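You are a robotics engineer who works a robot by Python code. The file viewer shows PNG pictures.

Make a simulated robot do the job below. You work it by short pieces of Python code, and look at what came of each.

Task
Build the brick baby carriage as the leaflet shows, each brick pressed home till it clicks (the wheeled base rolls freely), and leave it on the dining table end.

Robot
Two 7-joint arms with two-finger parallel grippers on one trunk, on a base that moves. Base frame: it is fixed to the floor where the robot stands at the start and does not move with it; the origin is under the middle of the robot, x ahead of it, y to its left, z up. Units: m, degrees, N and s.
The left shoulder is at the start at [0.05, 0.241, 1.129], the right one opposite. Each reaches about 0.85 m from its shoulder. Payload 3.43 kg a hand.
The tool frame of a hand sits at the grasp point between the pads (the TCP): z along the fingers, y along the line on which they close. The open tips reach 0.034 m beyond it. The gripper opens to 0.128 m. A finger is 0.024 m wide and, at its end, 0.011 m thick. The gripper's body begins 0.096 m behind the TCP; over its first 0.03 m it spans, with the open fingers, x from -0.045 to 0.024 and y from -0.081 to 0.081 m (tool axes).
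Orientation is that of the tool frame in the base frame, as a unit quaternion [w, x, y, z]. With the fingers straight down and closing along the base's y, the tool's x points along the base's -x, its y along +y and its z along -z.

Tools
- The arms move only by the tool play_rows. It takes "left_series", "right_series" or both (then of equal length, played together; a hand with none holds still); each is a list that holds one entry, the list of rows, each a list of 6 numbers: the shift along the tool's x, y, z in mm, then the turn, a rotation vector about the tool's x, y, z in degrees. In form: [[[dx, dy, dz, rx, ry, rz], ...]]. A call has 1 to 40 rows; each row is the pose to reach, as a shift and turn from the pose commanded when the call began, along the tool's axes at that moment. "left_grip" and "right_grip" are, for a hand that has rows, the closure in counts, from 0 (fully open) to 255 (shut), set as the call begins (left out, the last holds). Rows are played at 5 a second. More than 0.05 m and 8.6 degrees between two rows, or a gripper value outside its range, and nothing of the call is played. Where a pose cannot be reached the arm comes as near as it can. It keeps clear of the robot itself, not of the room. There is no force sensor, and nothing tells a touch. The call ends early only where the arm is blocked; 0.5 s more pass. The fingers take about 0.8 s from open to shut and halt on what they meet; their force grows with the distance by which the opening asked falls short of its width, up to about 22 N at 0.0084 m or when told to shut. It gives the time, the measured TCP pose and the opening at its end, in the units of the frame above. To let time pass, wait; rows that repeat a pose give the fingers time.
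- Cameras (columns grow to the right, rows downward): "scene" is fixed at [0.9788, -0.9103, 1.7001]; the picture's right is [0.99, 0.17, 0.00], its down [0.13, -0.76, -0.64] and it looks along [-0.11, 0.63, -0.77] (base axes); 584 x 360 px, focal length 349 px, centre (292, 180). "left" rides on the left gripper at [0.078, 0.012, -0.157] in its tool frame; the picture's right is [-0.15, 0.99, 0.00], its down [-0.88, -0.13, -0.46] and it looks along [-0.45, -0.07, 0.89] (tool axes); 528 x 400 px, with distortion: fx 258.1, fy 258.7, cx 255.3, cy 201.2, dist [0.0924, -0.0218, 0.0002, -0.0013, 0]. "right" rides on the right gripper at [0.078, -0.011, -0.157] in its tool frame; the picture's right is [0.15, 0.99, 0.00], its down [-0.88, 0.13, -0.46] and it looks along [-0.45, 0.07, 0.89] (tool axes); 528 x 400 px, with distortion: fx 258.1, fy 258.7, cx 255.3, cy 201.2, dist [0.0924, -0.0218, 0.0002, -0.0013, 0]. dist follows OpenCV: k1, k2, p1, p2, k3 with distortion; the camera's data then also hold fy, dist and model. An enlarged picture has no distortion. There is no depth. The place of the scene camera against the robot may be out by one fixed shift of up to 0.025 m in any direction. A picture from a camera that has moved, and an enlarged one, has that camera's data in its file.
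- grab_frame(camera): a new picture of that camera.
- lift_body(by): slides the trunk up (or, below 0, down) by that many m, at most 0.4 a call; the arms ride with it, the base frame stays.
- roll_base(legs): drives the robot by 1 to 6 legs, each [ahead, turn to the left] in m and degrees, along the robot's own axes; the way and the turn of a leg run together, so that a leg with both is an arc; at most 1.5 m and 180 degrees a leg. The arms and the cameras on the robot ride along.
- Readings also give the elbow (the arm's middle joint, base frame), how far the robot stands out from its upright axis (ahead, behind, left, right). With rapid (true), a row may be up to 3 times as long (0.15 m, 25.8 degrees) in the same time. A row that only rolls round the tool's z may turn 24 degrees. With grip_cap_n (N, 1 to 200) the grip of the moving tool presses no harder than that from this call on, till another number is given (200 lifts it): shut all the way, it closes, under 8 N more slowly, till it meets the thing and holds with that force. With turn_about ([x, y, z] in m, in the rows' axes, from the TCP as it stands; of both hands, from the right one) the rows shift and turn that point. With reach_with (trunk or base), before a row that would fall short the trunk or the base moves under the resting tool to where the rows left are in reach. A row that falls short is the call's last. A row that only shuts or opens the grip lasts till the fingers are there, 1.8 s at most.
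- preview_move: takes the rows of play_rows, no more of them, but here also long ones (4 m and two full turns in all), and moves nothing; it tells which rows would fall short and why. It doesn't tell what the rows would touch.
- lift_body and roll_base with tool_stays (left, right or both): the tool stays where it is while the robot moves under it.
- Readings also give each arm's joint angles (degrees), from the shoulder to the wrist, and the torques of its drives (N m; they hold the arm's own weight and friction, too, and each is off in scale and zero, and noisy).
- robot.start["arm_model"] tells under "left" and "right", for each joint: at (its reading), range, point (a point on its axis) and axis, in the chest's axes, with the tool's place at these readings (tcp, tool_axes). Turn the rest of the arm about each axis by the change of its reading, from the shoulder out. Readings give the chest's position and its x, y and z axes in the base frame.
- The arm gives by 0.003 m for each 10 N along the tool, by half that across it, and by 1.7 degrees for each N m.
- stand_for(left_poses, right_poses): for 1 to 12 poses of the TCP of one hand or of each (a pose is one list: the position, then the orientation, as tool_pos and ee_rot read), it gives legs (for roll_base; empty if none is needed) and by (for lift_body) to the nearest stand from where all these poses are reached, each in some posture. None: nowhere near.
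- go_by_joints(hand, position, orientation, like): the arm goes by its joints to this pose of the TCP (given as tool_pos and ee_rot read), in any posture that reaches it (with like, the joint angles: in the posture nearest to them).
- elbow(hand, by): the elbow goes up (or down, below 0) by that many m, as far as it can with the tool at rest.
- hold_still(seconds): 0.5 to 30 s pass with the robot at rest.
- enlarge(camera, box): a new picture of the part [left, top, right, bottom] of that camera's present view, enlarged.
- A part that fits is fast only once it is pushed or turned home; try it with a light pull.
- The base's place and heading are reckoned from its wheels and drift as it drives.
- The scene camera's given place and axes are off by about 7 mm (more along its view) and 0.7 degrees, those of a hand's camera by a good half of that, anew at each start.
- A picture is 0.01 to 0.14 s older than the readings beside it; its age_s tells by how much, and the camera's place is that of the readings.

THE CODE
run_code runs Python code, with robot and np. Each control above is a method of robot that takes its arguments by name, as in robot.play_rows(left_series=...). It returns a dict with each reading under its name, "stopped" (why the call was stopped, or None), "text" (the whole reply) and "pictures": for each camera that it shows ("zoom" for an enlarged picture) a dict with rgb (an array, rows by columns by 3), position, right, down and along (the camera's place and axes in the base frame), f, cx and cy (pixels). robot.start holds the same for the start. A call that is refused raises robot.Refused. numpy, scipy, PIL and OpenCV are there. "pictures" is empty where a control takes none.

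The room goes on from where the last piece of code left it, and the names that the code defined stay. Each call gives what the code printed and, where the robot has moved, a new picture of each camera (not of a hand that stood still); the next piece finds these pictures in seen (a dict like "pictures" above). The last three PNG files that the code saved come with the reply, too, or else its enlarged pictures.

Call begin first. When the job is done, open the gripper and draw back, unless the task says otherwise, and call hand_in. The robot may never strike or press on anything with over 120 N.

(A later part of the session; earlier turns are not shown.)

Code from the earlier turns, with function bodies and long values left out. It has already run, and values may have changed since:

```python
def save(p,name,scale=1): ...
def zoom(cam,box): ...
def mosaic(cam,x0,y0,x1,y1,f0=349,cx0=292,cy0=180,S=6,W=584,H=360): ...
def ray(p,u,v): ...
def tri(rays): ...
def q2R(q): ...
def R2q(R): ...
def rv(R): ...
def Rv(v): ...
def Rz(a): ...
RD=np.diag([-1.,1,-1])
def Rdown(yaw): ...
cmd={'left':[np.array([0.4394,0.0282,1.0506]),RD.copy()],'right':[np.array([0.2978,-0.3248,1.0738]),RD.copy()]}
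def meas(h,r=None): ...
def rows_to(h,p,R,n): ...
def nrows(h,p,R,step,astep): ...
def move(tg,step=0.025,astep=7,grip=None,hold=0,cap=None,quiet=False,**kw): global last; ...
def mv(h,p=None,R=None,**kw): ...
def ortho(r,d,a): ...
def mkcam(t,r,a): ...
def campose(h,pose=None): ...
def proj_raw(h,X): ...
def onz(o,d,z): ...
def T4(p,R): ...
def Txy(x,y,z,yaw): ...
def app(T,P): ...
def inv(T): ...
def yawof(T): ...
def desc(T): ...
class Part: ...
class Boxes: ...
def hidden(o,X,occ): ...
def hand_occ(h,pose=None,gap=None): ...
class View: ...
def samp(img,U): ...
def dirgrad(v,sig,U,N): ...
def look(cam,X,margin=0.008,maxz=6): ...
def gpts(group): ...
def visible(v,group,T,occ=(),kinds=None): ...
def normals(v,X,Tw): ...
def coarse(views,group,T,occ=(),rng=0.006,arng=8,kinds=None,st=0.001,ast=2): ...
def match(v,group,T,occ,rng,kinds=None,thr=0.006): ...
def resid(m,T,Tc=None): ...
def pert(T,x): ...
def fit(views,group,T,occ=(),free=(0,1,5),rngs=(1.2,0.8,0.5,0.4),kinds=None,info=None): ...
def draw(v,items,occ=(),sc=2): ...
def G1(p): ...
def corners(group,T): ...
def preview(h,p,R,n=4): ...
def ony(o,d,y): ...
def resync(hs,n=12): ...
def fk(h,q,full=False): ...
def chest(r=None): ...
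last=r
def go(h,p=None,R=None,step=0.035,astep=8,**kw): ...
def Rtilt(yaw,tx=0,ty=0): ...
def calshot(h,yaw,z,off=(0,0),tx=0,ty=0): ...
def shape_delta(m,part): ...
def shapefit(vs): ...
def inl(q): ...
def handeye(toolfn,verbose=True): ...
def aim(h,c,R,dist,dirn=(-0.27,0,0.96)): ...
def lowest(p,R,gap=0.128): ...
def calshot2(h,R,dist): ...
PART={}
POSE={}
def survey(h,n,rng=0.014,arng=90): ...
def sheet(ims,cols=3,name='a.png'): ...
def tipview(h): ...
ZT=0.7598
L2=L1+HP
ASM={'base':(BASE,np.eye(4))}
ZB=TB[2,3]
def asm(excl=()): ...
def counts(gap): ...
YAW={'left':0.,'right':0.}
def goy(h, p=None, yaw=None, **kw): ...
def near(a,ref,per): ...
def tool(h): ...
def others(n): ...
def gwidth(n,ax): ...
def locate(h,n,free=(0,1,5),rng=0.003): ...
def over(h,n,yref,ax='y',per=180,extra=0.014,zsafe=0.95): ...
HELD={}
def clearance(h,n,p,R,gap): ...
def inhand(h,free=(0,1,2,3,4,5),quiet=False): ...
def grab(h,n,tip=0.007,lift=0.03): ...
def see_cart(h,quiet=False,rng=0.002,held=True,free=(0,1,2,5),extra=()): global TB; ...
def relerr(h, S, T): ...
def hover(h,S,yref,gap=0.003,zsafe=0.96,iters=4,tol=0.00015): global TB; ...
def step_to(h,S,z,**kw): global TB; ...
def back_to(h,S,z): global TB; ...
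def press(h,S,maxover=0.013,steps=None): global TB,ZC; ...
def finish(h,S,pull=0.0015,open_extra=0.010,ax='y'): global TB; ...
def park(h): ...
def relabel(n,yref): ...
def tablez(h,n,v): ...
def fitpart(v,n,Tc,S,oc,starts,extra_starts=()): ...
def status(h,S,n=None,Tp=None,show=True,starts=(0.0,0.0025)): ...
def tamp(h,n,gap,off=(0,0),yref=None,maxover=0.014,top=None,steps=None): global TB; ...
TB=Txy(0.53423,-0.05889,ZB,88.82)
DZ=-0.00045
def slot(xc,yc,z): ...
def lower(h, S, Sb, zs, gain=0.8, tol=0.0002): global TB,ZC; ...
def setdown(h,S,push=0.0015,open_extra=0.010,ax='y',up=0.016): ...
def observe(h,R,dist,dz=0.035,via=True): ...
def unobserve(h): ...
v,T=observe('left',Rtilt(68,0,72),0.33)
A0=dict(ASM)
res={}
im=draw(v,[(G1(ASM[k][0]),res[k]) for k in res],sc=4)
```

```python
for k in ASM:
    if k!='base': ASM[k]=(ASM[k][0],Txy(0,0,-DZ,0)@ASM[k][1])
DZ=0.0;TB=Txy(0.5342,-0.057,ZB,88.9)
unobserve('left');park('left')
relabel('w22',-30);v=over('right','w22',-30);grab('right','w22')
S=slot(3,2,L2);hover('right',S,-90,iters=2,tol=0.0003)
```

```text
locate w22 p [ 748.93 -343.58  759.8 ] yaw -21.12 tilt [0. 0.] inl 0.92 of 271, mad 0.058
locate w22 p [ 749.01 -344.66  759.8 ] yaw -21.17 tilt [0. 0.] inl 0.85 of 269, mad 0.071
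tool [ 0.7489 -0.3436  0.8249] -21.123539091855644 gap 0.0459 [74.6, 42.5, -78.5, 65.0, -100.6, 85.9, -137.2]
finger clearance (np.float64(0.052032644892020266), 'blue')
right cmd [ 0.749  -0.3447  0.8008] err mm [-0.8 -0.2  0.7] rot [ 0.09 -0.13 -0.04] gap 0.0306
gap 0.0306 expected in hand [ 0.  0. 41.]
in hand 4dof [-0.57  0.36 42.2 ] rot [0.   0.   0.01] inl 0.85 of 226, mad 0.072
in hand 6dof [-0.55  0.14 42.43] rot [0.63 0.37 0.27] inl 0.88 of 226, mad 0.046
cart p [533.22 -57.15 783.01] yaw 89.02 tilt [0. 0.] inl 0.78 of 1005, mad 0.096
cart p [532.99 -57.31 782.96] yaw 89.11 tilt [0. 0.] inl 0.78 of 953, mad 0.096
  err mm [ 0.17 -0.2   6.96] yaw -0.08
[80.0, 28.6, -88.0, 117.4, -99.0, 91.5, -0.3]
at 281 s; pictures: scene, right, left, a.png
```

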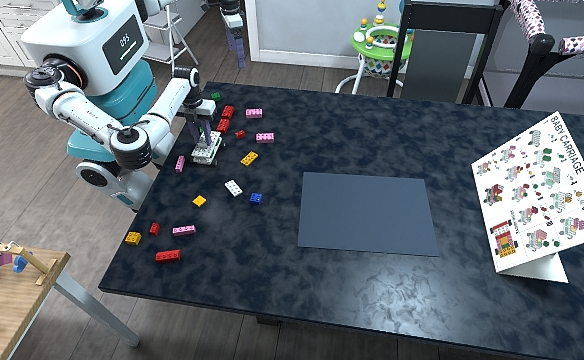

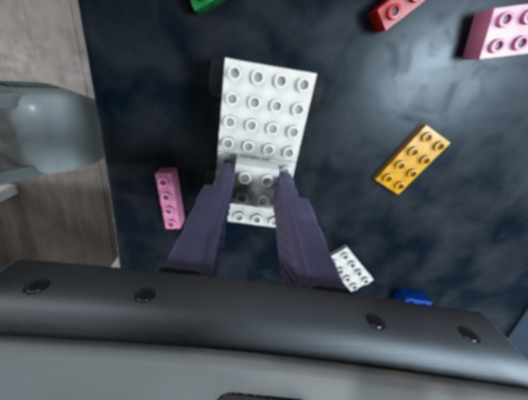

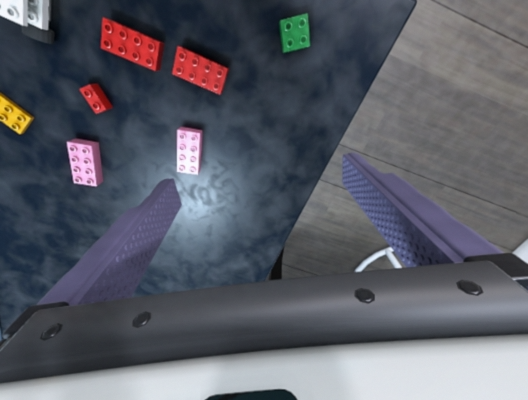

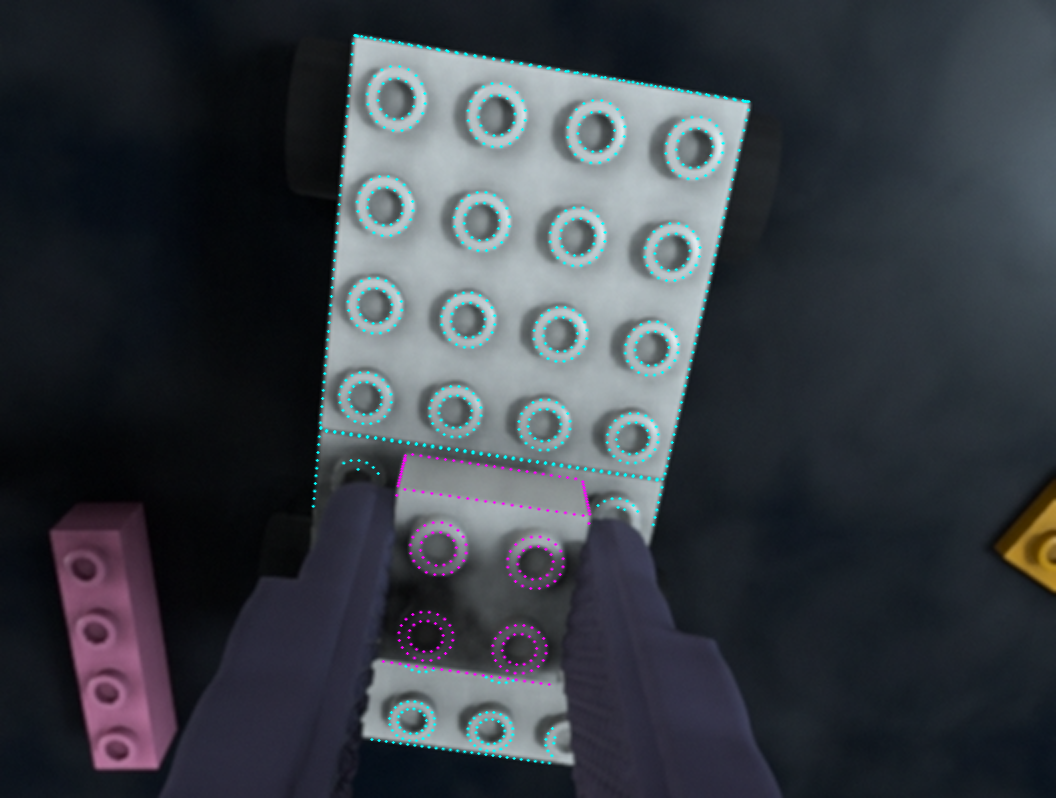

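```python
def cartfit(h,ex,excl=()):
    A=asm(excl);v=look(h,corners(A,TB),0.006);best=None
    for dz in (0,-0.002,0.002):
        T=coarse([v],A,T4(TB[:3,3]+[0,0,dz],TB[:3,:3]),occ=ex,rng=0.002,arng=0,st=0.0005)
        T,q=fit([v],A,T,occ=ex,free=(0,1,2,5),rngs=(1.5,1.0,0.6,0.4,0.4))
        if best is None or inl(q)>best[0]: best=(inl(q),T,q)
        if best[0]>0.68: break
    T6,q6=fit([v],A,best[1],occ=ex,free=range(6),rngs=(1.0,0.6,0.4))
    return v,best[1],best[2],T6,q6
def hstat(h,S,show=True):
    # held part: keep its in-hand pose, allow only a slide along the fingers
    global TB
    n,Ti=HELD[h];g=G1(PART[n]);Tp=tool(h)@Ti
    v,T,q,T6,q6=cartfit(h,[(PART[n],Tp)])
    tilt=rv(Rz(-yawof(T6))@T6[:3,:3])[:2]
    v2=look(h,corners(g,Tp),0.006);best=None
    for dz in(0,0.0015,0.003,0.005):
        Tq,q2=fit([v2],g,Txy(0,0,dz,0)@Tp,free=(2,),rngs=(1,0.6,0.4),kinds=(0,3,4))
        if best is None or inl(q2)>best[0]+0.02: best=(inl(q2),Tq,q2)
        if best[0]>0.7: break
    _,Tq,q2=best;slip=Tq[2,3]-Tp[2,3]
    D=inv(T@S)@Tq;pm,_=meas(h);TB=T
    print('rel',np.round(D[:3,3]*1000,2),'yaw %.1f'%((yawof(D)+45)%90-45),'slip %.1f'%(slip*1000),'| cart',np.round(T[:3,3]*1000,1),'%.1f'%yawof(T),'tilt',np.round(tilt,1),'| give %.1f'%((pm-cmd[h][0])[2]*1000),q[4:8],q6[4:8],q2[4:8])
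    if show: save(draw(v,[(asm(),T),(g,Tq)]),'a.png')
    return dict(e=D[:3,3],slip=slip,tilt=tilt,q=min(max(inl(q),inl(q6)),inl(q2)))
def lower(h,S,Sb,zs,gain=0.7,tol=0.0002):
    global ZC
    for z in zs:
        e,a=relerr(h,Sb,TB);p0=cmd[h][0].copy();ZC=p0[2]-e[2]
        c=np.where(abs(e[:2])>tol,e[:2]*gain,0);p=p0-TB[:3,:3]@np.r_[c,0];p[2]=ZC+z
        goy(h,p,YAW[h]-(a*gain if abs(a)>0.2 else 0),step=0.002,hold=2);print('%.1f'%(z*1000),end=' ')
        s=hstat(h,S)
        if s['e'][2]>z+0.0012: print('HIGH');return False
    return True
def press(h,S,maxover=0.012,start=0.001,dstep=0.002):
    zprev=None
    for d in np.arange(start,-maxover-1e-6,-dstep):
        mv(h,[*cmd[h][0][:2],ZC+d],step=0.001,hold=2,quiet=True);pm,_=meas(h);TB[2,3]=ZB-(pm[2]-cmd[h][0][2])
        print('%.1f'%(d*1000),end=' ');s=hstat(h,S);z=s['e'][2]
        if s['q']<0.5 or abs(s['slip'])>0.0012 or np.abs(s['e'][:2]).max()>0.0012 or np.abs(s['tilt']).max()>2 or (z>0.0042 and d<0): print('ODD');return False
        if zprev is not None and z<0.001 and zprev-z>0.0012: print('CLICK');return True
        zprev=z
    return False
def pstat(h,n,show=True):
    # placed part: fit its height only, then freely
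    global TB
    S=ASM[n][1];g=G1(PART[n]);v,T,q,T6,q6=cartfit(h,[(PART[n],TB@S)],[n]);TB=T
    oc=[(p,T@t) for p,t in asm([n])];v2=look(h,corners(g,T@S),0.006);best=None
    for dz in(0,0.0014,0.0028,0.0045):
        Tq,q2=fit([v2],g,Txy(0,0,dz,0)@T@S,occ=oc,free=(2,),rngs=(1,0.6,0.4))
        if best is None or inl(q2)>best[0]: best=(inl(q2),Tq,q2)
    Tf,qf=fit([v2],g,best[1],occ=oc,free=range(6),rngs=(0.8,0.5,0.4));D=inv(T@S)@Tf
    z=best[1][2,3]-(T@S)[2,3];pm,_=meas(h);tilt=rv(Rz(-yawof(T6))@T6[:3,:3])[:2]
    print(n,'z %.2f'%(z*1000),best[2][4:8],'| free',np.round(D[:3,3]*1000,2),np.round(rv(D[:3,:3]),1),qf[4:8],'| cart',np.round(T[:3,3]*1000,1),'%.1f'%yawof(T),'tilt',np.round(tilt,1),q[4:8],'| give %.1f'%((pm-cmd[h][0])[2]*1000))
    if show: save(draw(v,[(asm([n]),T),(g,Tf)]),'a.png')
    return dict(z=z,D=D,tilt=tilt,q=min(inl(q),inl(qf)))
def finish(h,S,open_extra=0.010,ax='y',pull=0.0015):
    n,Ti=HELD[h];z=cmd[h][0][2]+(ZB-TB[2,3])
    if pull:
        mv(h,[*cmd[h][0][:2],z+pull],step=0.002,hold=2,quiet=True);TB[2,3]=ZB+pull;print('pull',end=' ');hstat(h,S,False)
    mv(h,[*cmd[h][0][:2],z-0.0003],step=0.002,hold=1,quiet=True)
    mv(h,grip=counts(gwidth(n,ax)+open_extra),hold=3,quiet=True)
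    mv(h,cmd[h][0]+[0,0,0.03],step=0.01,hold=1,quiet=True)
    HELD.pop(h);TB[2,3]=ZB;ASM[n]=(PART[n],S);print('after',end=' ');return pstat(h,n)
if lower('right',S,S,[0.0045]) and press('right',S): finish('right',S)
```

```text
4.5 rel [ 0.05 -0.33  4.42] yaw -0.1 slip -0.0 | cart [532.7 -57.2 783. ] 89.1 tilt [-0.4 -0.5] | give 0.0 0.78 0.83 0.76
1.0 rel [-0.58 -0.19  2.16] yaw 0.2 slip -0.0 | cart [533.  -56.6 781.8] 88.8 tilt [-0.3 -0.5] | give -0.7 0.76 0.81 0.76
-1.0 rel [-0.56 -0.21  1.77] yaw 0.1 slip -0.0 | cart [532.9 -56.6 780.2] 88.9 tilt [-0.3 -0.5] | give 0.9 0.79 0.82 0.74
-3.0 rel [-0.51 -0.19  1.45] yaw 0.1 slip -0.0 | cart [532.9 -56.6 778.5] 88.9 tilt [-0.4 -0.5] | give 3.8 0.78 0.80 0.76
-5.0 rel [-0.47 -0.22 -0.41] yaw 0.2 slip -0.0 | cart [532.9 -56.7 778.3] 88.9 tilt [-0.3 -0.5] | give 4.3 0.77 0.80 0.78
CLICK
pull rel [-0.48 -0.21 -0.41] yaw 0.1 slip -0.0 | cart [532.9 -56.7 784.1] 88.9 tilt [-0.3 -0.5] | give -1.0 0.77 0.81 0.78
after w22 z 0.88 0.71 | free [ 0.73 -0.18  0.91] [-0.  -1.8  0.1] 0.84 | cart [532.7 -56.8 782.6] 89.0 tilt [-0.3 -0.6] 0.74 | give -0.2
at 290 s; pictures: scene, right, a.png
```

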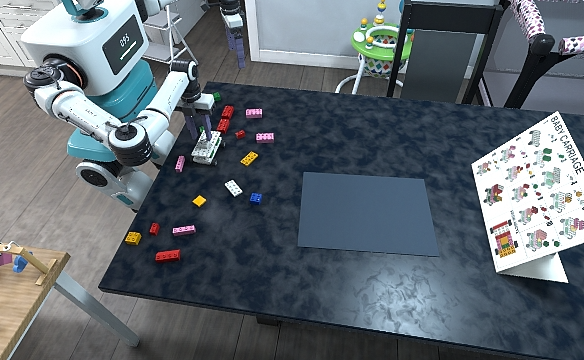

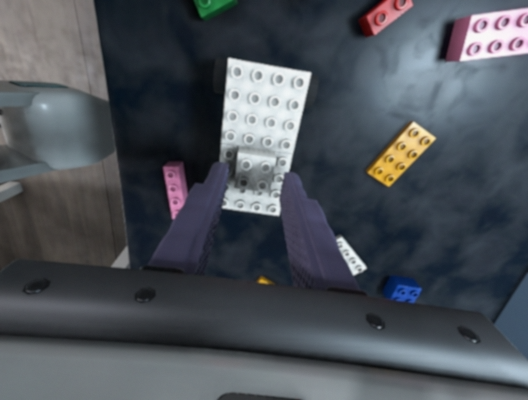

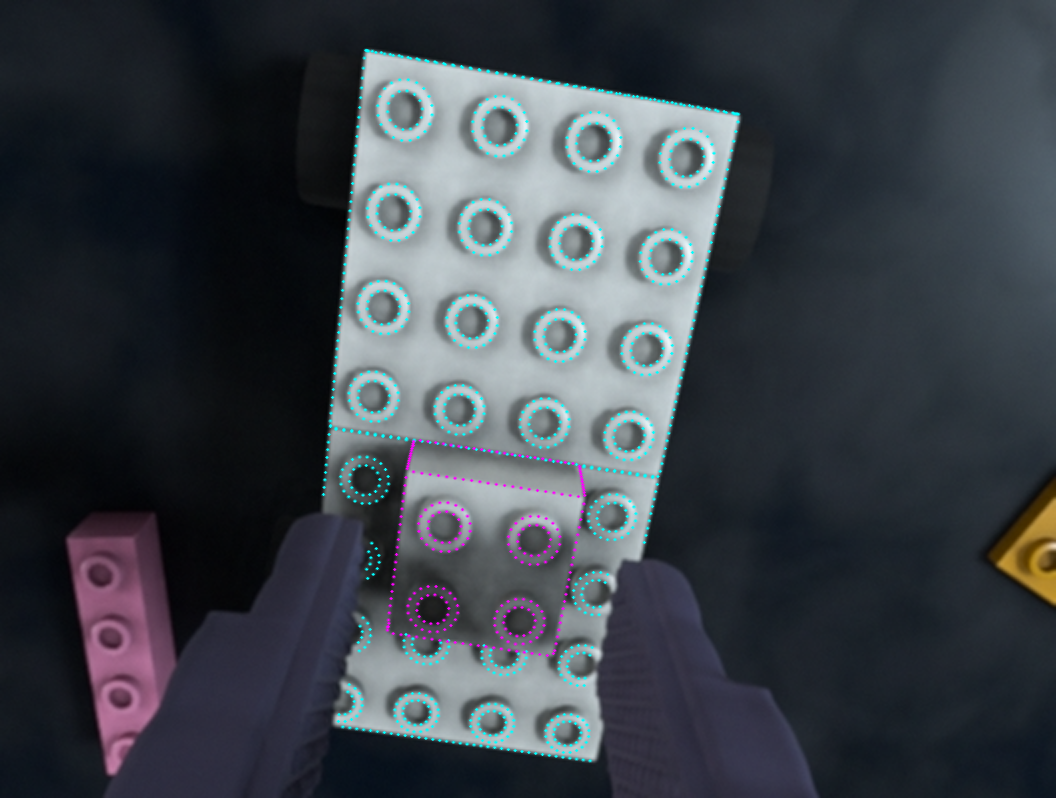

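```python
def tamp(h,n,gap,off=(0,0),yref=None,steps=(0.001,-0.003,-0.006,-0.008,-0.010,-0.012),top=None,more=1):
    global TB
    S=ASM[n][1];P=PART[n];top=(P.H+(0 if P.kind=='tile' else 0.0042)) if top is None else top
    yaw=near(yawof(TB),YAW[h] if yref is None else yref,90)
    def tgt(dz): return app(TB,S[:3,3]+[off[0],off[1],top+dz+0.034])
    goy(h,[*cmd[h][0][:2],max(cmd[h][0][2],tgt(0.012)[2])])
    goy(h,tgt(0.012),yaw,grip=counts(gap),hold=3)
    pstat(h,n,False);p=tgt(0);prev=None;left=None
    for d in steps:
        mv(h,p+[0,0,d],step=0.0015,hold=2,quiet=True);pm,_=meas(h);TB[2,3]=ZB-(pm[2]-cmd[h][0][2])
        print('%.1f'%(d*1000),end=' ');s=pstat(h,n,False)
        ht=cmd[h][0][2]-0.034-(TB@S)[2,3]-top;print('      tips above home top %.2f'%(ht*1000))
        if np.abs(s['tilt']).max()>2.2: print('TILT');break
        if left is not None: left-=1
        elif prev is not None and d<-0.002 and prev-ht>0.0012 and ht<0.0015: print('CLICK');left=more
        if left==0: break
        prev=ht
    mv(h,p+[0,0,0.003],step=0.002,quiet=True);mv(h,p+[0,0,0.03],step=0.01,hold=1,quiet=True);TB[2,3]=ZB
    print('after',end=' ');return pstat(h,n)
s=tamp('right','w22',0.010,steps=(-0.001,-0.004,-0.007,-0.009))
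```

```text
w22 z 0.71 0.72 | free [ 0.09 -0.01 -1.9 ] [ 0.5 -2.1 -0.2] 0.82 | cart [532.9 -57.1 783.1] 88.8 tilt [-0.2 -1. ] 0.80 | give -0.7
-1.0 w22 z 0.65 0.82 | free [ 0.35 -0.28 -0.22] [-0.2 -1.6  0.2] 0.84 | cart [532.6 -56.4 781.6] 88.8 tilt [-0.1 -1.2] 0.79 | give 1.2
      tips above home top 0.45
-4.0 w22 z 0.64 0.74 | free [ 0.38 -0.24 -0.65] [-0.2 -2.   0. ] 0.83 | cart [532.5 -56.4 778.6] 88.8 tilt [-0.1 -1.3] 0.79 | give 3.8
      tips above home top 0.47
-7.0 w22 z 2.07 0.53 | free [-0.7  -0.15 -0.82] [0.2 1.3 0. ] 0.88 | cart [532.5 -56.5 776.6] 88.8 tilt [-0.  -1.2] 0.80 | give 6.4
      tips above home top -0.55
-9.0 w22 z -0.92 0.69 | free [-0.33 -0.07 -1.86] [ 0.6 -0.1 -0. ] 0.85 | cart [532.5 -56.5 774.7] 88.8 tilt [ 0.1 -1.2] 0.79 | give 8.4
      tips above home top -0.64
after w22 z -0.69 0.80 | free [ 0.07  0.1  -1.68] [ 0.6 -0.9 -0.2] 0.96 | cart [532.6 -56.2 783. ] 88.9 tilt [-0.3 -1.1] 0.75 | give 0.7
at 300 s; pictures: scene, right, a.png
```

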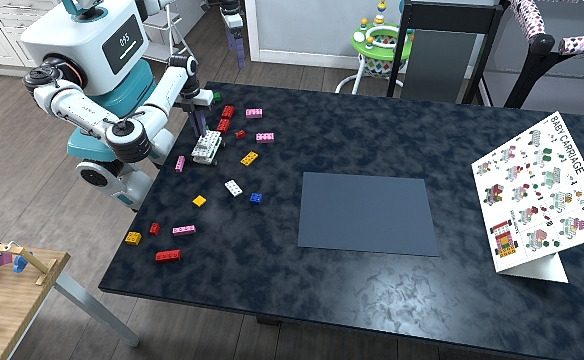

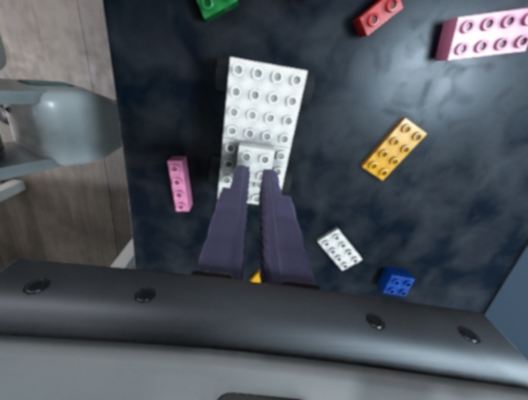

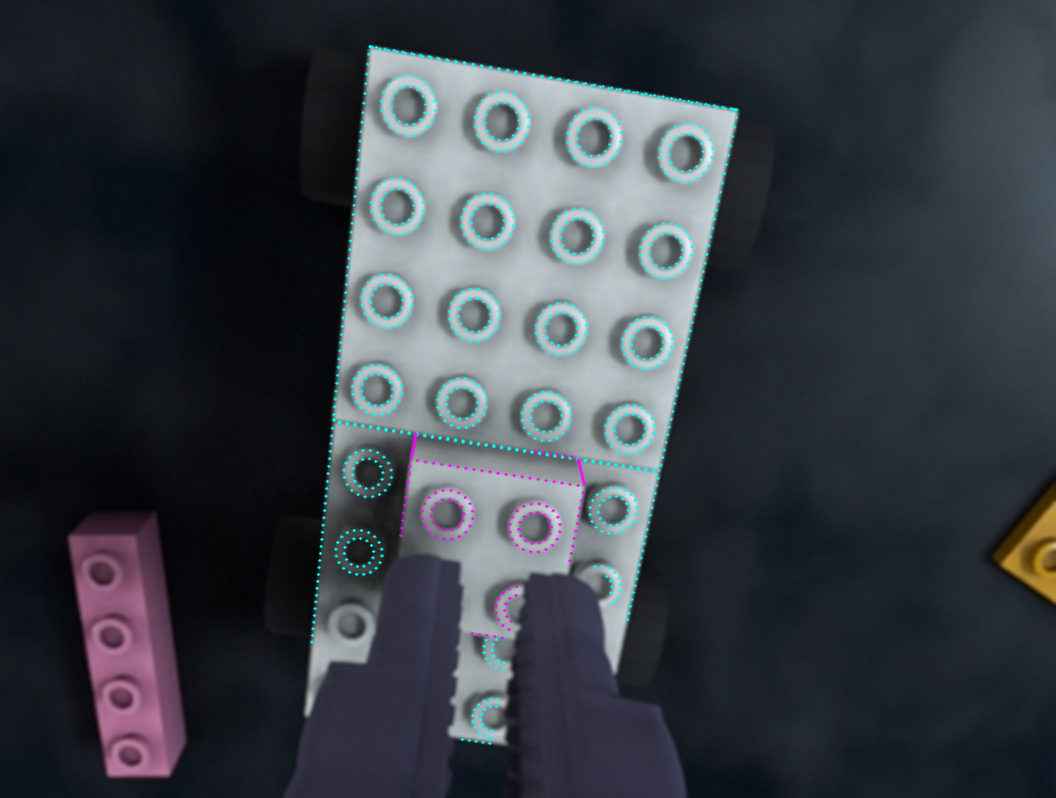

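```python
s=tamp('right','w44b',0.038,steps=(-0.001,-0.006,-0.010,-0.013,-0.016))
s=tamp('right','w44a',0.040,steps=(-0.001,-0.006,-0.010,-0.013,-0.016))
```

```text
w44b z 0.94 0.73 | free [-0.29 -0.04 -0.03] [-0.3 -0.4 -0. ] 0.90 | cart [532.7 -55.9 782.7] 88.8 tilt [0.1 0.2] 0.73 | give 1.1
-1.0 w44b z 0.82 0.81 | free [-0.22 -0.    0.21] [-0.  -0.2 -0.1] 0.89 | cart [533.4 -56.9 781.1] 88.9 tilt [0.1 0.1] 0.77 | give 0.4
      tips above home top 0.61
-6.0 w44b z 0.68 0.83 | free [-0.17  0.04  0.22] [ 0.1 -0.1 -0.2] 0.88 | cart [533.3 -56.9 776.1] 88.9 tilt [0.3 0.2] 0.75 | give 6.5
      tips above home top 0.56
-10.0 w44b z 0.29 0.83 | free [-0.14 -0.   -0.16] [ 0.1 -0.2 -0. ] 0.89 | cart [533.1 -56.9 772.5] 88.8 tilt [0.  0.3] 0.69 | give 10.0
      tips above home top 0.16
-13.0 w44b z 0.22 0.85 | free [-0.12 -0.01 -0.17] [ 0.1 -0.2 -0. ] 0.89 | cart [533.1 -56.9 769.6] 88.8 tilt [0.  0.4] 0.69 | give 13.2
      tips above home top 0.13
-16.0 w44b z 0.19 0.85 | free [-0.1  -0.02 -0.15] [ 0.1 -0.1 -0.1] 0.90 | cart [533.1 -57.  766.6] 88.8 tilt [0.1 0.4] 0.69 | give 15.7
      tips above home top 0.14
after w44b z 0.69 0.74 | free [-0.25 -0.09 -0.41] [ 0.1 -0.6  0. ] 0.93 | cart [533.  -56.3 783. ] 88.8 tilt [0.1 0.4] 0.66 | give -1.2
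w44a z 0.30 0.75 | free [0.05 0.12 0.43] [ 0.5  0.1 -0.1] 0.76 | cart [532.7 -58.1 782.5] 88.7 tilt [ 0. -0.] 0.89 | give -0.4
-1.0 w44a z 0.33 0.74 | free [0.09 0.11 0.48] [ 0.4  0.1 -0.1] 0.75 | cart [532.9 -57.3 781.1] 88.7 tilt [-0.  -0.4] 0.85 | give 1.1
      tips above home top 0.41
-6.0 w44a z 0.01 0.79 | free [0.05 0.07 0.14] [ 0.5 -0.3 -0.1] 0.78 | cart [532.9 -57.3 776.5] 88.7 tilt [ 0.1 -0.6] 0.86 | give 6.0
      tips above home top 0.06
-10.0 w44a z 0.10 0.77 | free [0.04 0.08 0.2 ] [ 0.4 -0.2 -0. ] 0.78 | cart [532.9 -57.3 772.4] 88.7 tilt [ 0.1 -0.5] 0.87 | give 10.6
      tips above home top 0.14
-13.0 w44a z 0.13 0.79 | free [0.04 0.08 0.23] [ 0.4 -0.2 -0. ] 0.78 | cart [532.9 -57.3 769.4] 88.7 tilt [ 0.1 -0.4] 0.87 | give 13.6
      tips above home top 0.15
-16.0 w44a z 0.19 0.77 | free [0.04 0.09 0.3 ] [ 0.4 -0.1 -0. ] 0.78 | cart [532.9 -57.3 766.3] 88.7 tilt [ 0.1 -0.4] 0.87 | give 16.6
      tips above home top 0.20
after w44a z -0.03 0.80 | free [0.09 0.1  0.19] [ 0.5 -0.4 -0. ] 0.83 | cart [533.2 -57.  783.9] 88.7 tilt [ 0.1 -0.6] 0.85 | give -1.5
at 322 s; pictures: scene, right, a.png
```

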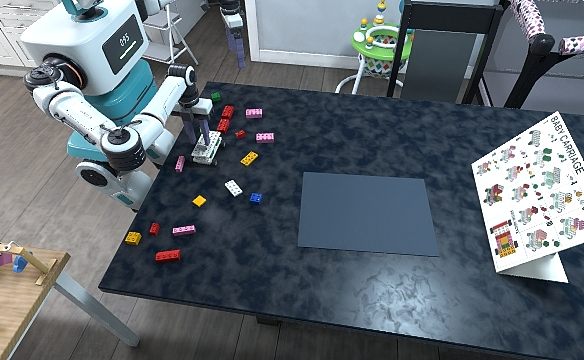

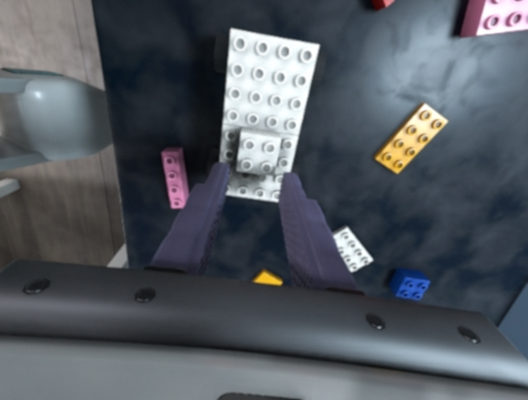

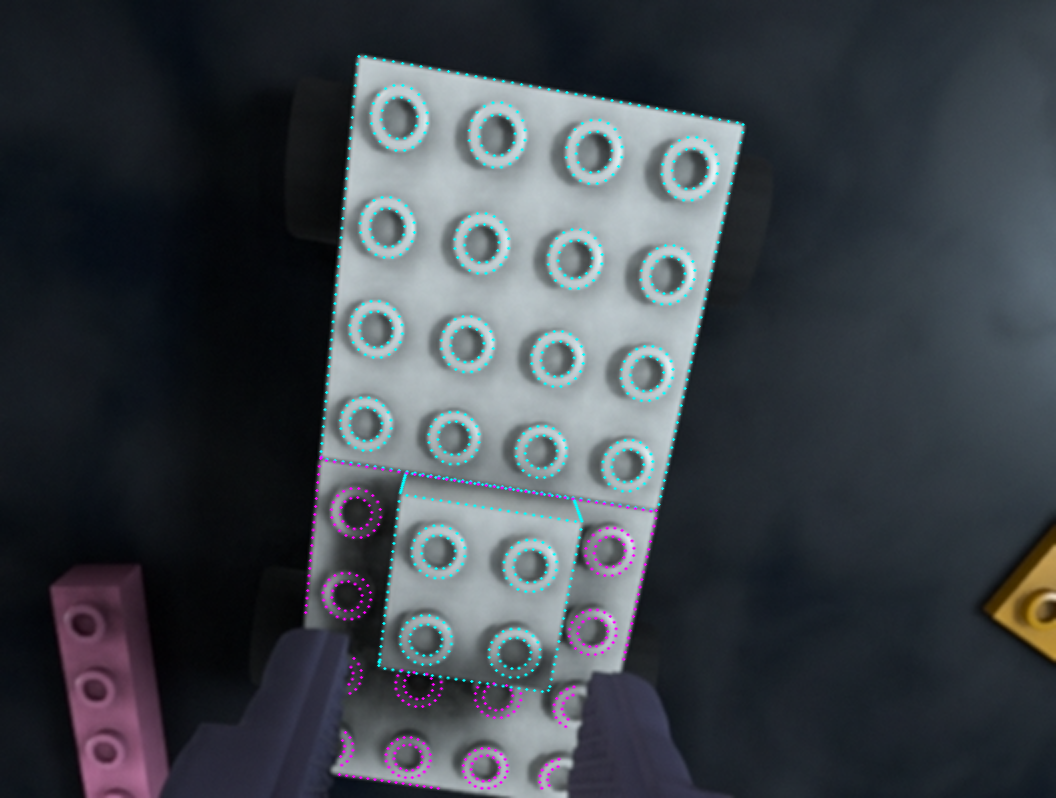

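```python
def grab(h,n,tip=0.007,lift=0.03,dz=0.0):
    T=POSE[n];p=np.r_[T[:2,3],ZT+dz+tip+0.034];yaw=near(yawof(T),YAW[h],90)
    c=clearance(h,n,p,Rdown(yaw),last[h+'_finger_gap']);print('finger clearance',c);assert c[0]>0.0015
    goy(h,p,yaw,step=0.008,hold=1)
    mv(h,grip=255,hold=2,quiet=True);Ti=inv(tool(h))@T;Ti[1,3]=0;Ti[2,3]=tip+0.034
    Ti[:3,:3]=RD@Rz(near(0,yawof(T)-yaw,90)); HELD[h]=[n,Ti]
    goy(h,p+[0,0,lift],step=0.01,hold=1);print('gap',last[h+'_finger_gap'],'expected in hand',Ti[:3,3]*1000)
    v,Ta,T6=inhand(h)
    if len(PART[n].studs)<8:
        Ta,q=fit([v],G1(PART[n]),tool(h)@Ti);print('z fixed',(inv(tool(h))@Ta)[:3,3]*1000,q)
    HELD[h][1]=inv(tool(h))@Ta;del POSE[n]
    save(draw(v,[(G1(PART[n]),Ta)]),'b.png',0.5)
TB[2,3]=ZB
relabel('y22',-30);v=over('right','y22',-30);grab('right','y22')
S=slot(5,2,L2);Sb=S@Txy(0.0003,0,0,0);hover('right',Sb,-90,gap=0.022,iters=2,tol=0.0003)
```

```text
locate y22 p [ 420.82 -445.24  759.8 ] yaw 1.53 tilt [0. 0.] inl 0.96 of 270, mad 0.051
locate y22 p [ 420.07 -445.55  759.8 ] yaw 1.30 tilt [0. 0.] inl 0.87 of 270, mad 0.074
tool [ 0.4208 -0.4452  0.8249] 1.532082332251095 gap 0.0454 [73.4, 107.8, -94.8, 130.7, -100.1, 71.1, -157.3]
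finger clearance (np.float64(0.030813525829964807), 'r12b')
gap 0.0306 expected in hand [ 0.  0. 41.]
in hand 4dof [-0.42  0.31 41.74] rot [0.   0.   0.39] inl 0.92 of 226, mad 0.063
in hand 6dof [-0.41  0.23 41.73] rot [ 0.21 -0.01  0.49] inl 0.93 of 226, mad 0.059
z fixed [-0.1435  0.2885 41.    ] inl 0.92 of 226, mad 0.068
cart p [533.58 -56.89 782.16] yaw 88.64 tilt [0. 0.] inl 0.81 of 928, mad 0.083
cart p [532.65 -57.14 782.04] yaw 88.52 tilt [0. 0.] inl 0.74 of 925, mad 0.098
  err mm [ 0.28 -0.89 26.02] yaw 0.12
cart p [532.76 -56.05 782.23] yaw 88.43 tilt [0. 0.] inl 0.77 of 936, mad 0.100
  err mm [-1.1   0.11 25.71] yaw 0.09
[82.3, 22.5, -86.1, 114.0, -95.9, 93.6, 1.9]
at 339 s; pictures: scene, right, b.png, a.png
```

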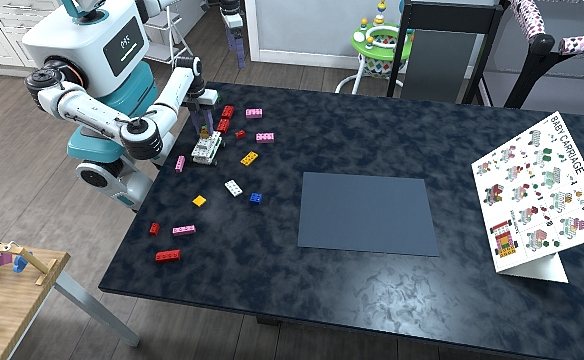

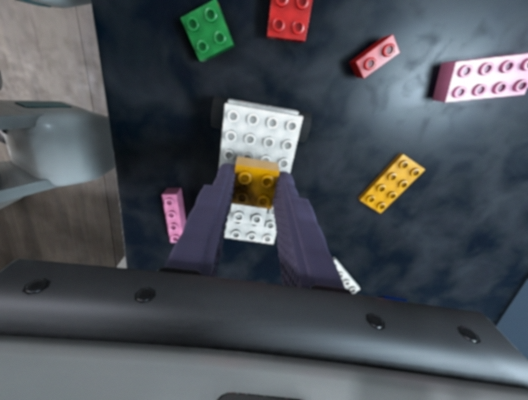

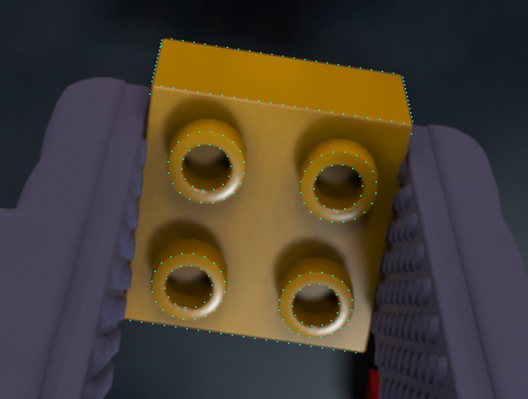

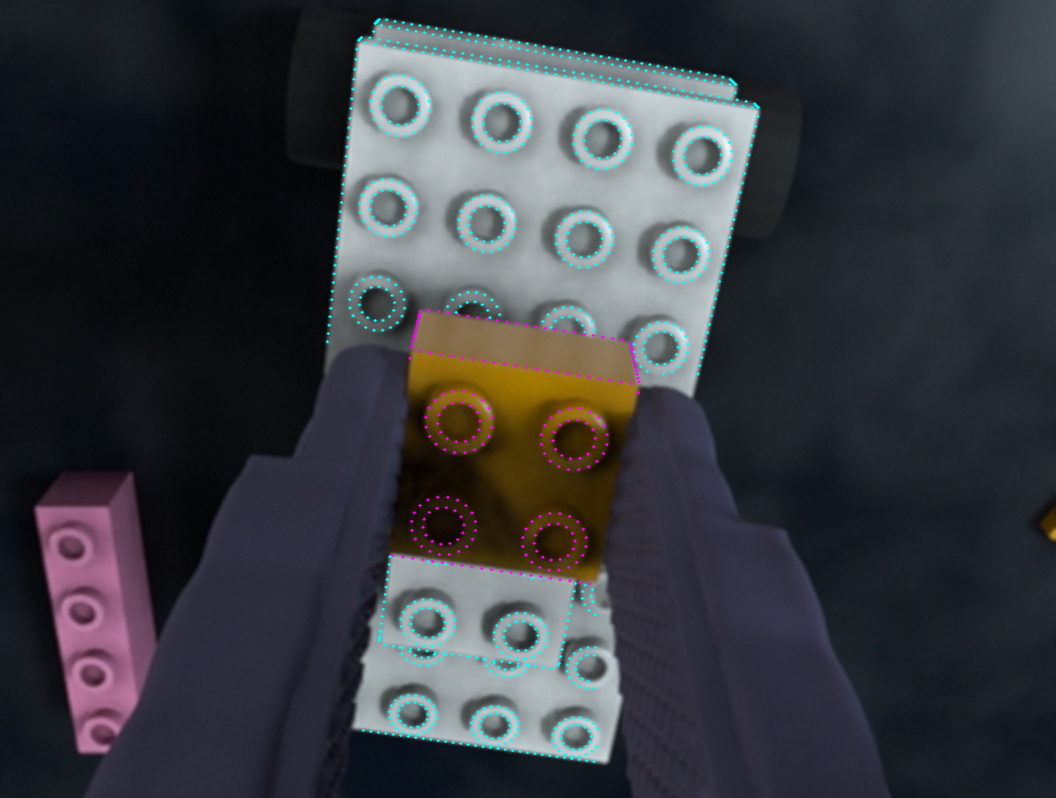

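```python
def press(h,S,maxover=0.010,start=0.001,dstep=0.002,more=1):
    zprev=None;left=None
    for d in np.arange(start,-maxover-1e-6,-dstep):
        mv(h,[*cmd[h][0][:2],ZC+d],step=0.001,hold=2,quiet=True);pm,_=meas(h);TB[2,3]=ZB-(pm[2]-cmd[h][0][2])
        print('%.1f'%(d*1000),end=' ');s=hstat(h,S);z=s['e'][2]
        if s['q']<0.5 or abs(s['slip'])>0.0012 or np.abs(s['e'][:2]).max()>0.0012 or np.abs(s['tilt']).max()>2 or (z>0.0042 and d<0): print('ODD');return False
        if left is not None: left-=1
        elif zprev is not None and z<0.0012 and zprev-z>0.0012: print('CLICK');left=more
        if left==0: return True
        zprev=z
    return left is not None
ok=lower('right',S,S@Txy(0.0016,0,0,0),[0.023,0.013],gain=1.0) and lower('right',S,S@Txy(0.0002,0,0,0),[0.009,0.0055]) and press('right',S)
if ok: finish('right',S)
```

```text
23.0 rel [ 2.06 -0.21 23.24] yaw 0.1 slip 0.3 | cart [532.4 -56.5 782.3] 88.4 tilt [-0.2 -0.1] | give -0.9 0.76 0.75 0.82
13.0 rel [ 1.67  0.56 13.25] yaw 0.1 slip 0.3 | cart [533.  -56.6 782.4] 88.4 tilt [-0.2 -0.1] | give 0.7 0.75 0.76 0.83
9.0 rel [0.69 0.65 9.39] yaw 0.1 slip 0.3 | cart [533.5 -56.7 782.3] 88.4 tilt [-0.2 -0.1] | give 0.7 0.77 0.77 0.82
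5.5 rel [-0.19 -0.52  5.58] yaw 0.1 slip 0.3 | cart [532.8 -56.1 782.5] 88.4 tilt [-0.2 -0.1] | give -1.1 0.76 0.75 0.82
1.0 rel [-0.14 -0.06  3.08] yaw 0.2 slip 0.3 | cart [533.2 -56.2 780.5] 88.3 tilt [-0.2 -0.1] | give 2.3 0.74 0.75 0.82
-1.0 rel [-0.13 -0.06  2.53] yaw 0.2 slip 0.3 | cart [533.2 -56.2 779.1] 88.3 tilt [-0.2  0. ] | give 4.0 0.74 0.74 0.82
-3.0 rel [-0.15 -0.05  1.3 ] yaw 0.2 slip 0.3 | cart [533.2 -56.2 778.3] 88.3 tilt [-0.1  0. ] | give 3.0 0.73 0.73 0.82
-5.0 rel [-0.15 -0.05 -0.01] yaw 0.2 slip 0.5 | cart [533.2 -56.1 777.7] 88.3 tilt [-0.1  0. ] | give 4.9 0.76 0.77 0.94
CLICK
-7.0 rel [-0.14 -0.06 -0.08] yaw 0.2 slip 0.5 | cart [533.2 -56.2 775.8] 88.4 tilt [0. 0.] | give 7.3 0.76 0.76 0.94
pull rel [-0.15 -0.02 -0.01] yaw 0.1 slip 0.5 | cart [533.3 -56.2 784. ] 88.4 tilt [ 0. -0.] | give -0.0 0.75 0.75 0.92
after y22 z 0.55 0.80 | free [-1.1   0.13 -1.26] [0.5 1.2 0.2] 0.90 | cart [532.7 -55.9 782. ] 88.3 tilt [-0.1 -0.2] 0.73 | give 1.8
at 353 s; pictures: scene, right, a.png
```

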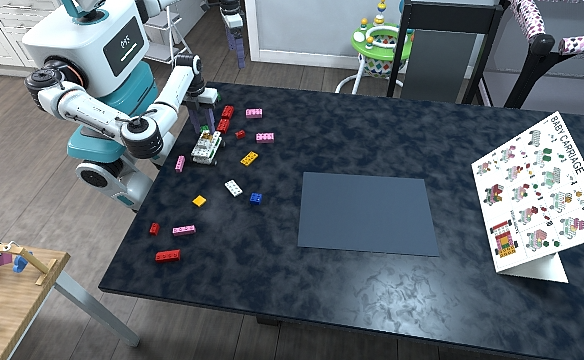

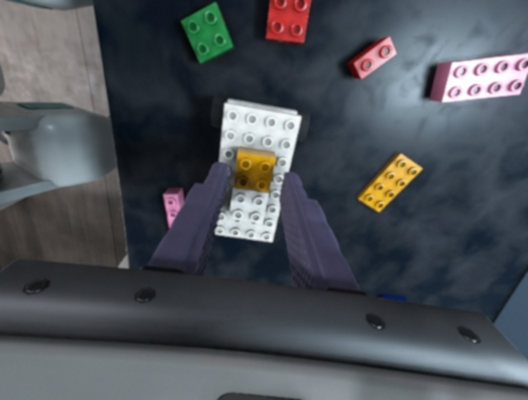

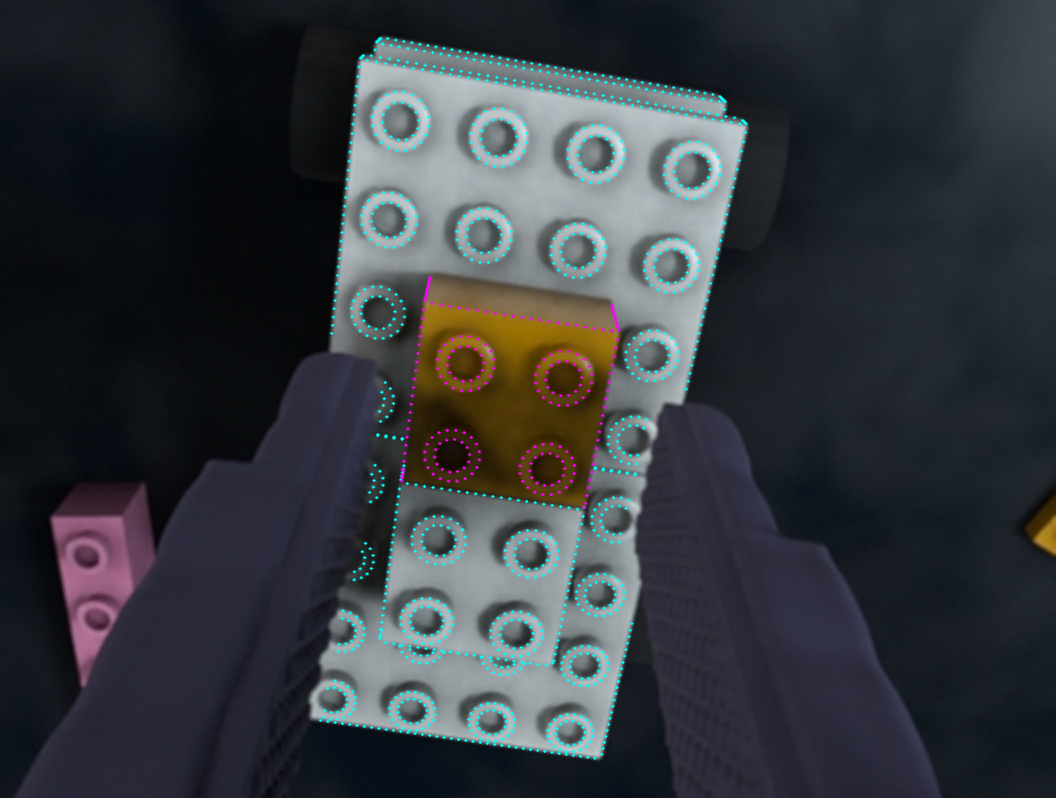

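```python
s=tamp('right','y22',0.010,steps=(-0.001,-0.006,-0.010))
def grab(h,n,tip=0.007,lift=0.03,dz=0.0,xoff=0.0):
    T=POSE[n];yaw=near(yawof(T),YAW[h],90);p=np.r_[T[:2,3],ZT+dz+tip+0.034]-Rdown(yaw)@[xoff,0,0]
    c=clearance(h,n,p,Rdown(yaw),last[h+'_finger_gap']);print('finger clearance',c);assert c[0]>0.0015
    goy(h,p,yaw,step=0.008,hold=1)
    mv(h,grip=255,hold=2,quiet=True);Ti=inv(tool(h))@T;Ti[1,3]=0;Ti[2,3]=tip+0.034
    Ti[:3,:3]=RD@Rz(near(0,yawof(T)-yaw,90)); HELD[h]=[n,Ti]
    goy(h,p+[0,0,lift],step=0.01,hold=1);print('gap',last[h+'_finger_gap'],'expected in hand',Ti[:3,3]*1000)
    v,Ta,T6=inhand(h)
    if len(PART[n].studs)<4 or max(PART[n].nx,PART[n].ny)<4:
        Ta,q=fit([v],G1(PART[n]),tool(h)@Ti);print('z fixed',(inv(tool(h))@Ta)[:3,3]*1000,q)
    HELD[h][1]=inv(tool(h))@Ta;del POSE[n]
    save(draw(v,[(G1(PART[n]),Ta)]),'b.png',0.5)
v=over('right','p14b',-70,ax='x');grab('right','p14b',xoff=-0.005)
S=slot(4,3.5,L2);hover('right',S@Txy(0,0.0016,0,0),0,gap=0.022,iters=2,tol=0.0005)
```

```text
y22 z 0.55 0.79 | free [-1.36  0.11 -1.06] [0.2 2.  0.1] 0.95 | cart [532.2 -55.9 782.6] 88.3 tilt [-0.  -0.3] 0.75 | give 0.1
-1.0 y22 z 0.52 0.80 | free [-1.07  0.1  -0.73] [0.4 1.6 0.1] 0.94 | cart [533.1 -56.  781.8] 88.2 tilt [ 0.1 -0.2] 0.76 | give 2.4
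      tips above home top -0.26
-6.0 y22 z 0.40 0.85 | free [-1.19  0.07 -0.65] [0.5 2.1 0.2] 0.96 | cart [533.  -56.1 776.9] 88.2 tilt [ 0.2 -0. ] 0.77 | give 7.3
      tips above home top -0.34
-10.0 y22 z 0.37 0.85 | free [-1.16  0.08 -0.53] [0.6 2.1 0.2] 0.94 | cart [532.9 -56.1 772.9] 88.2 tilt [0.2 0. ] 0.78 | give 9.9
      tips above home top -0.27
after y22 z 0.48 0.79 | free [-1.35  0.11 -1.13] [0.4 2.  0.2] 0.90 | cart [533.1 -56.  782. ] 88.3 tilt [-0.  -0.3] 0.77 | give -0.7
locate p14b p [ 564.98 -395.45  759.8 ] yaw 19.62 tilt [0. 0.] inl 0.91 of 307, mad 0.078
locate p14b p [ 564.7  -395.42  759.8 ] yaw 19.43 tilt [0. 0.] inl 0.91 of 307, mad 0.094
tool [ 0.565  -0.3954  0.8249] -70.38498834416222 gap 0.0778 [66.7, 78.1, -79.4, 111.0, -98.8, 80.1, -76.6]
finger clearance (np.float64(0.0334668189067838), 'r12b')
gap 0.0627 expected in hand [-5.  0. 41.]
in hand 4dof [-5.31  0.42 41.19] rot [0.   0.   0.18] inl 0.84 of 261, mad 0.094
in hand 6dof [-5.41  0.34 41.53] rot [0.29 0.19 0.3 ] inl 0.84 of 261, mad 0.098
cart p [532.43 -55.79 782.67] yaw 88.22 tilt [0. 0.] inl 0.66 of 1235, mad 0.127
cart p [532.53 -55.57 781.87] yaw 88.21 tilt [0. 0.] inl 0.59 of 1137, mad 0.148
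  err mm [-0.23  0.09 26.7 ] yaw 0.02
cart p [532.78 -55.22 781.42] yaw 88.17 tilt [0. 0.] inl 0.58 of 1151, mad 0.146
  err mm [-0.38  0.24 26.35] yaw 0.03
[82.9, 25.0, -86.7, 121.7, -95.1, 93.7, -82.2]
at 378 s; pictures: scene, right, b.png, a.png
```

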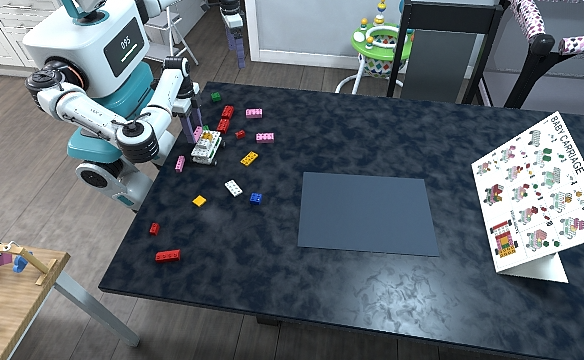

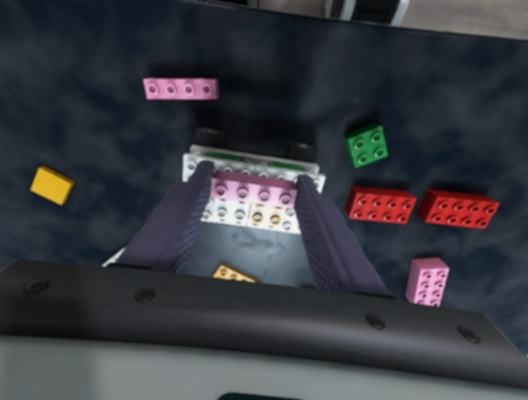

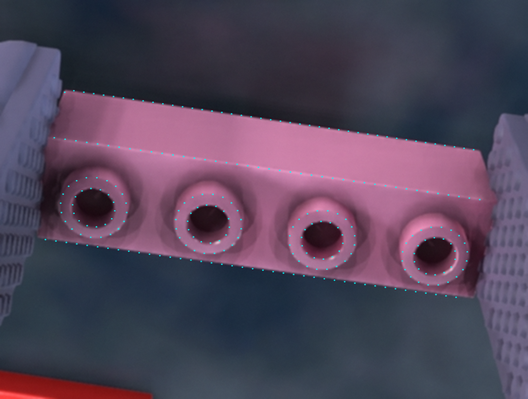

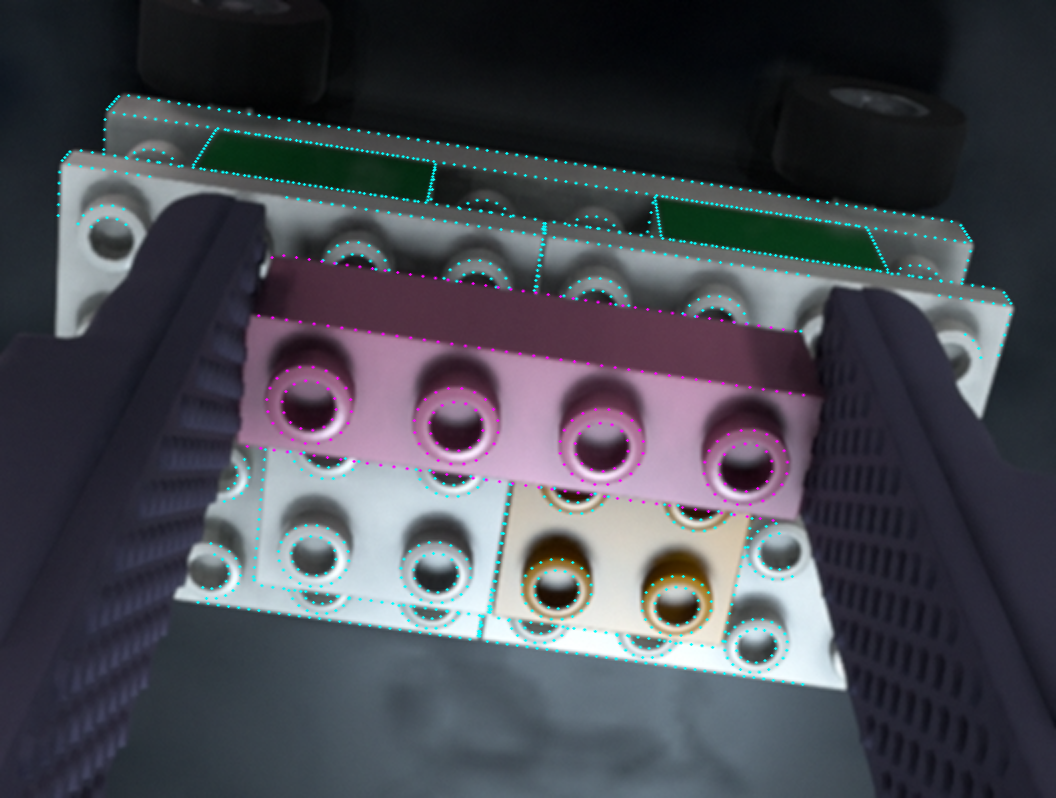

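```python
ok=lower('right',S,S@Txy(0,0.0016,0,0),[0.013],gain=0.7) and lower('right',S,S@Txy(0,0.0001,0,0),[0.009,0.0055]) and press('right',S)
if ok: finish('right',S,ax='x')
```

```text
13.0 rel [ 0.57  2.24 12.8 ] yaw 0.0 slip -0.0 | cart [533.3 -55.9 781.6] 88.2 tilt [-0.1 -0.2] | give 1.5 0.55 0.54 0.86
9.0 rel [0.67 1.21 8.92] yaw 0.0 slip -0.0 | cart [533.8 -56.4 781.6] 88.2 tilt [-0.1 -0.2] | give 1.1 0.55 0.55 0.85
5.5 rel [-0.33  0.5   5.12] yaw 0.0 slip -0.0 | cart [533.9 -55.9 782. ] 88.2 tilt [-0.1 -0.2] | give 0.1 0.53 0.54 0.84
1.0 rel [ 0.31 -0.06  2.9 ] yaw 0.1 slip -0.0 | cart [533.3 -56.5 779.7] 88.1 tilt [-0.1 -0.2] | give 1.1 0.52 0.54 0.81
-1.0 rel [ 0.34 -0.07  2.57] yaw -0.0 slip -0.0 | cart [533.3 -56.5 778.1] 88.2 tilt [0.1 0. ] | give 2.7 0.55 0.54 0.81
-3.0 rel [ 0.35 -0.16  1.47] yaw -0.0 slip 0.0 | cart [533.2 -56.5 777.2] 88.2 tilt [ 0.1 -0. ] | give 4.0 0.55 0.54 0.79
-5.0 rel [ 0.3  -0.16 -0.33] yaw -0.0 slip -0.0 | cart [533.2 -56.5 777. ] 88.2 tilt [0.3 0.1] | give 5.1 0.54 0.55 0.76
CLICK
-7.0 rel [ 0.29 -0.16 -0.35] yaw -0.0 slip -0.0 | cart [533.2 -56.5 775. ] 88.2 tilt [0.3 0.1] | give 7.1 0.55 0.55 0.76
pull rel [ 0.31 -0.17 -0.36] yaw -0.0 slip -0.0 | cart [533.2 -56.5 784.1] 88.2 tilt [0.3 0.1] | give -0.4 0.54 0.57 0.75
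after p14b z 0.00 0.75 | free [ 0.09 -0.31 -1.08] [ 0.2  0.2 -0.1] 0.84 | cart [533.8 -56.2 782. ] 88.1 tilt [-0.  -0.1] 0.58 | give -0.2
at 391 s; pictures: scene, right, a.png
```

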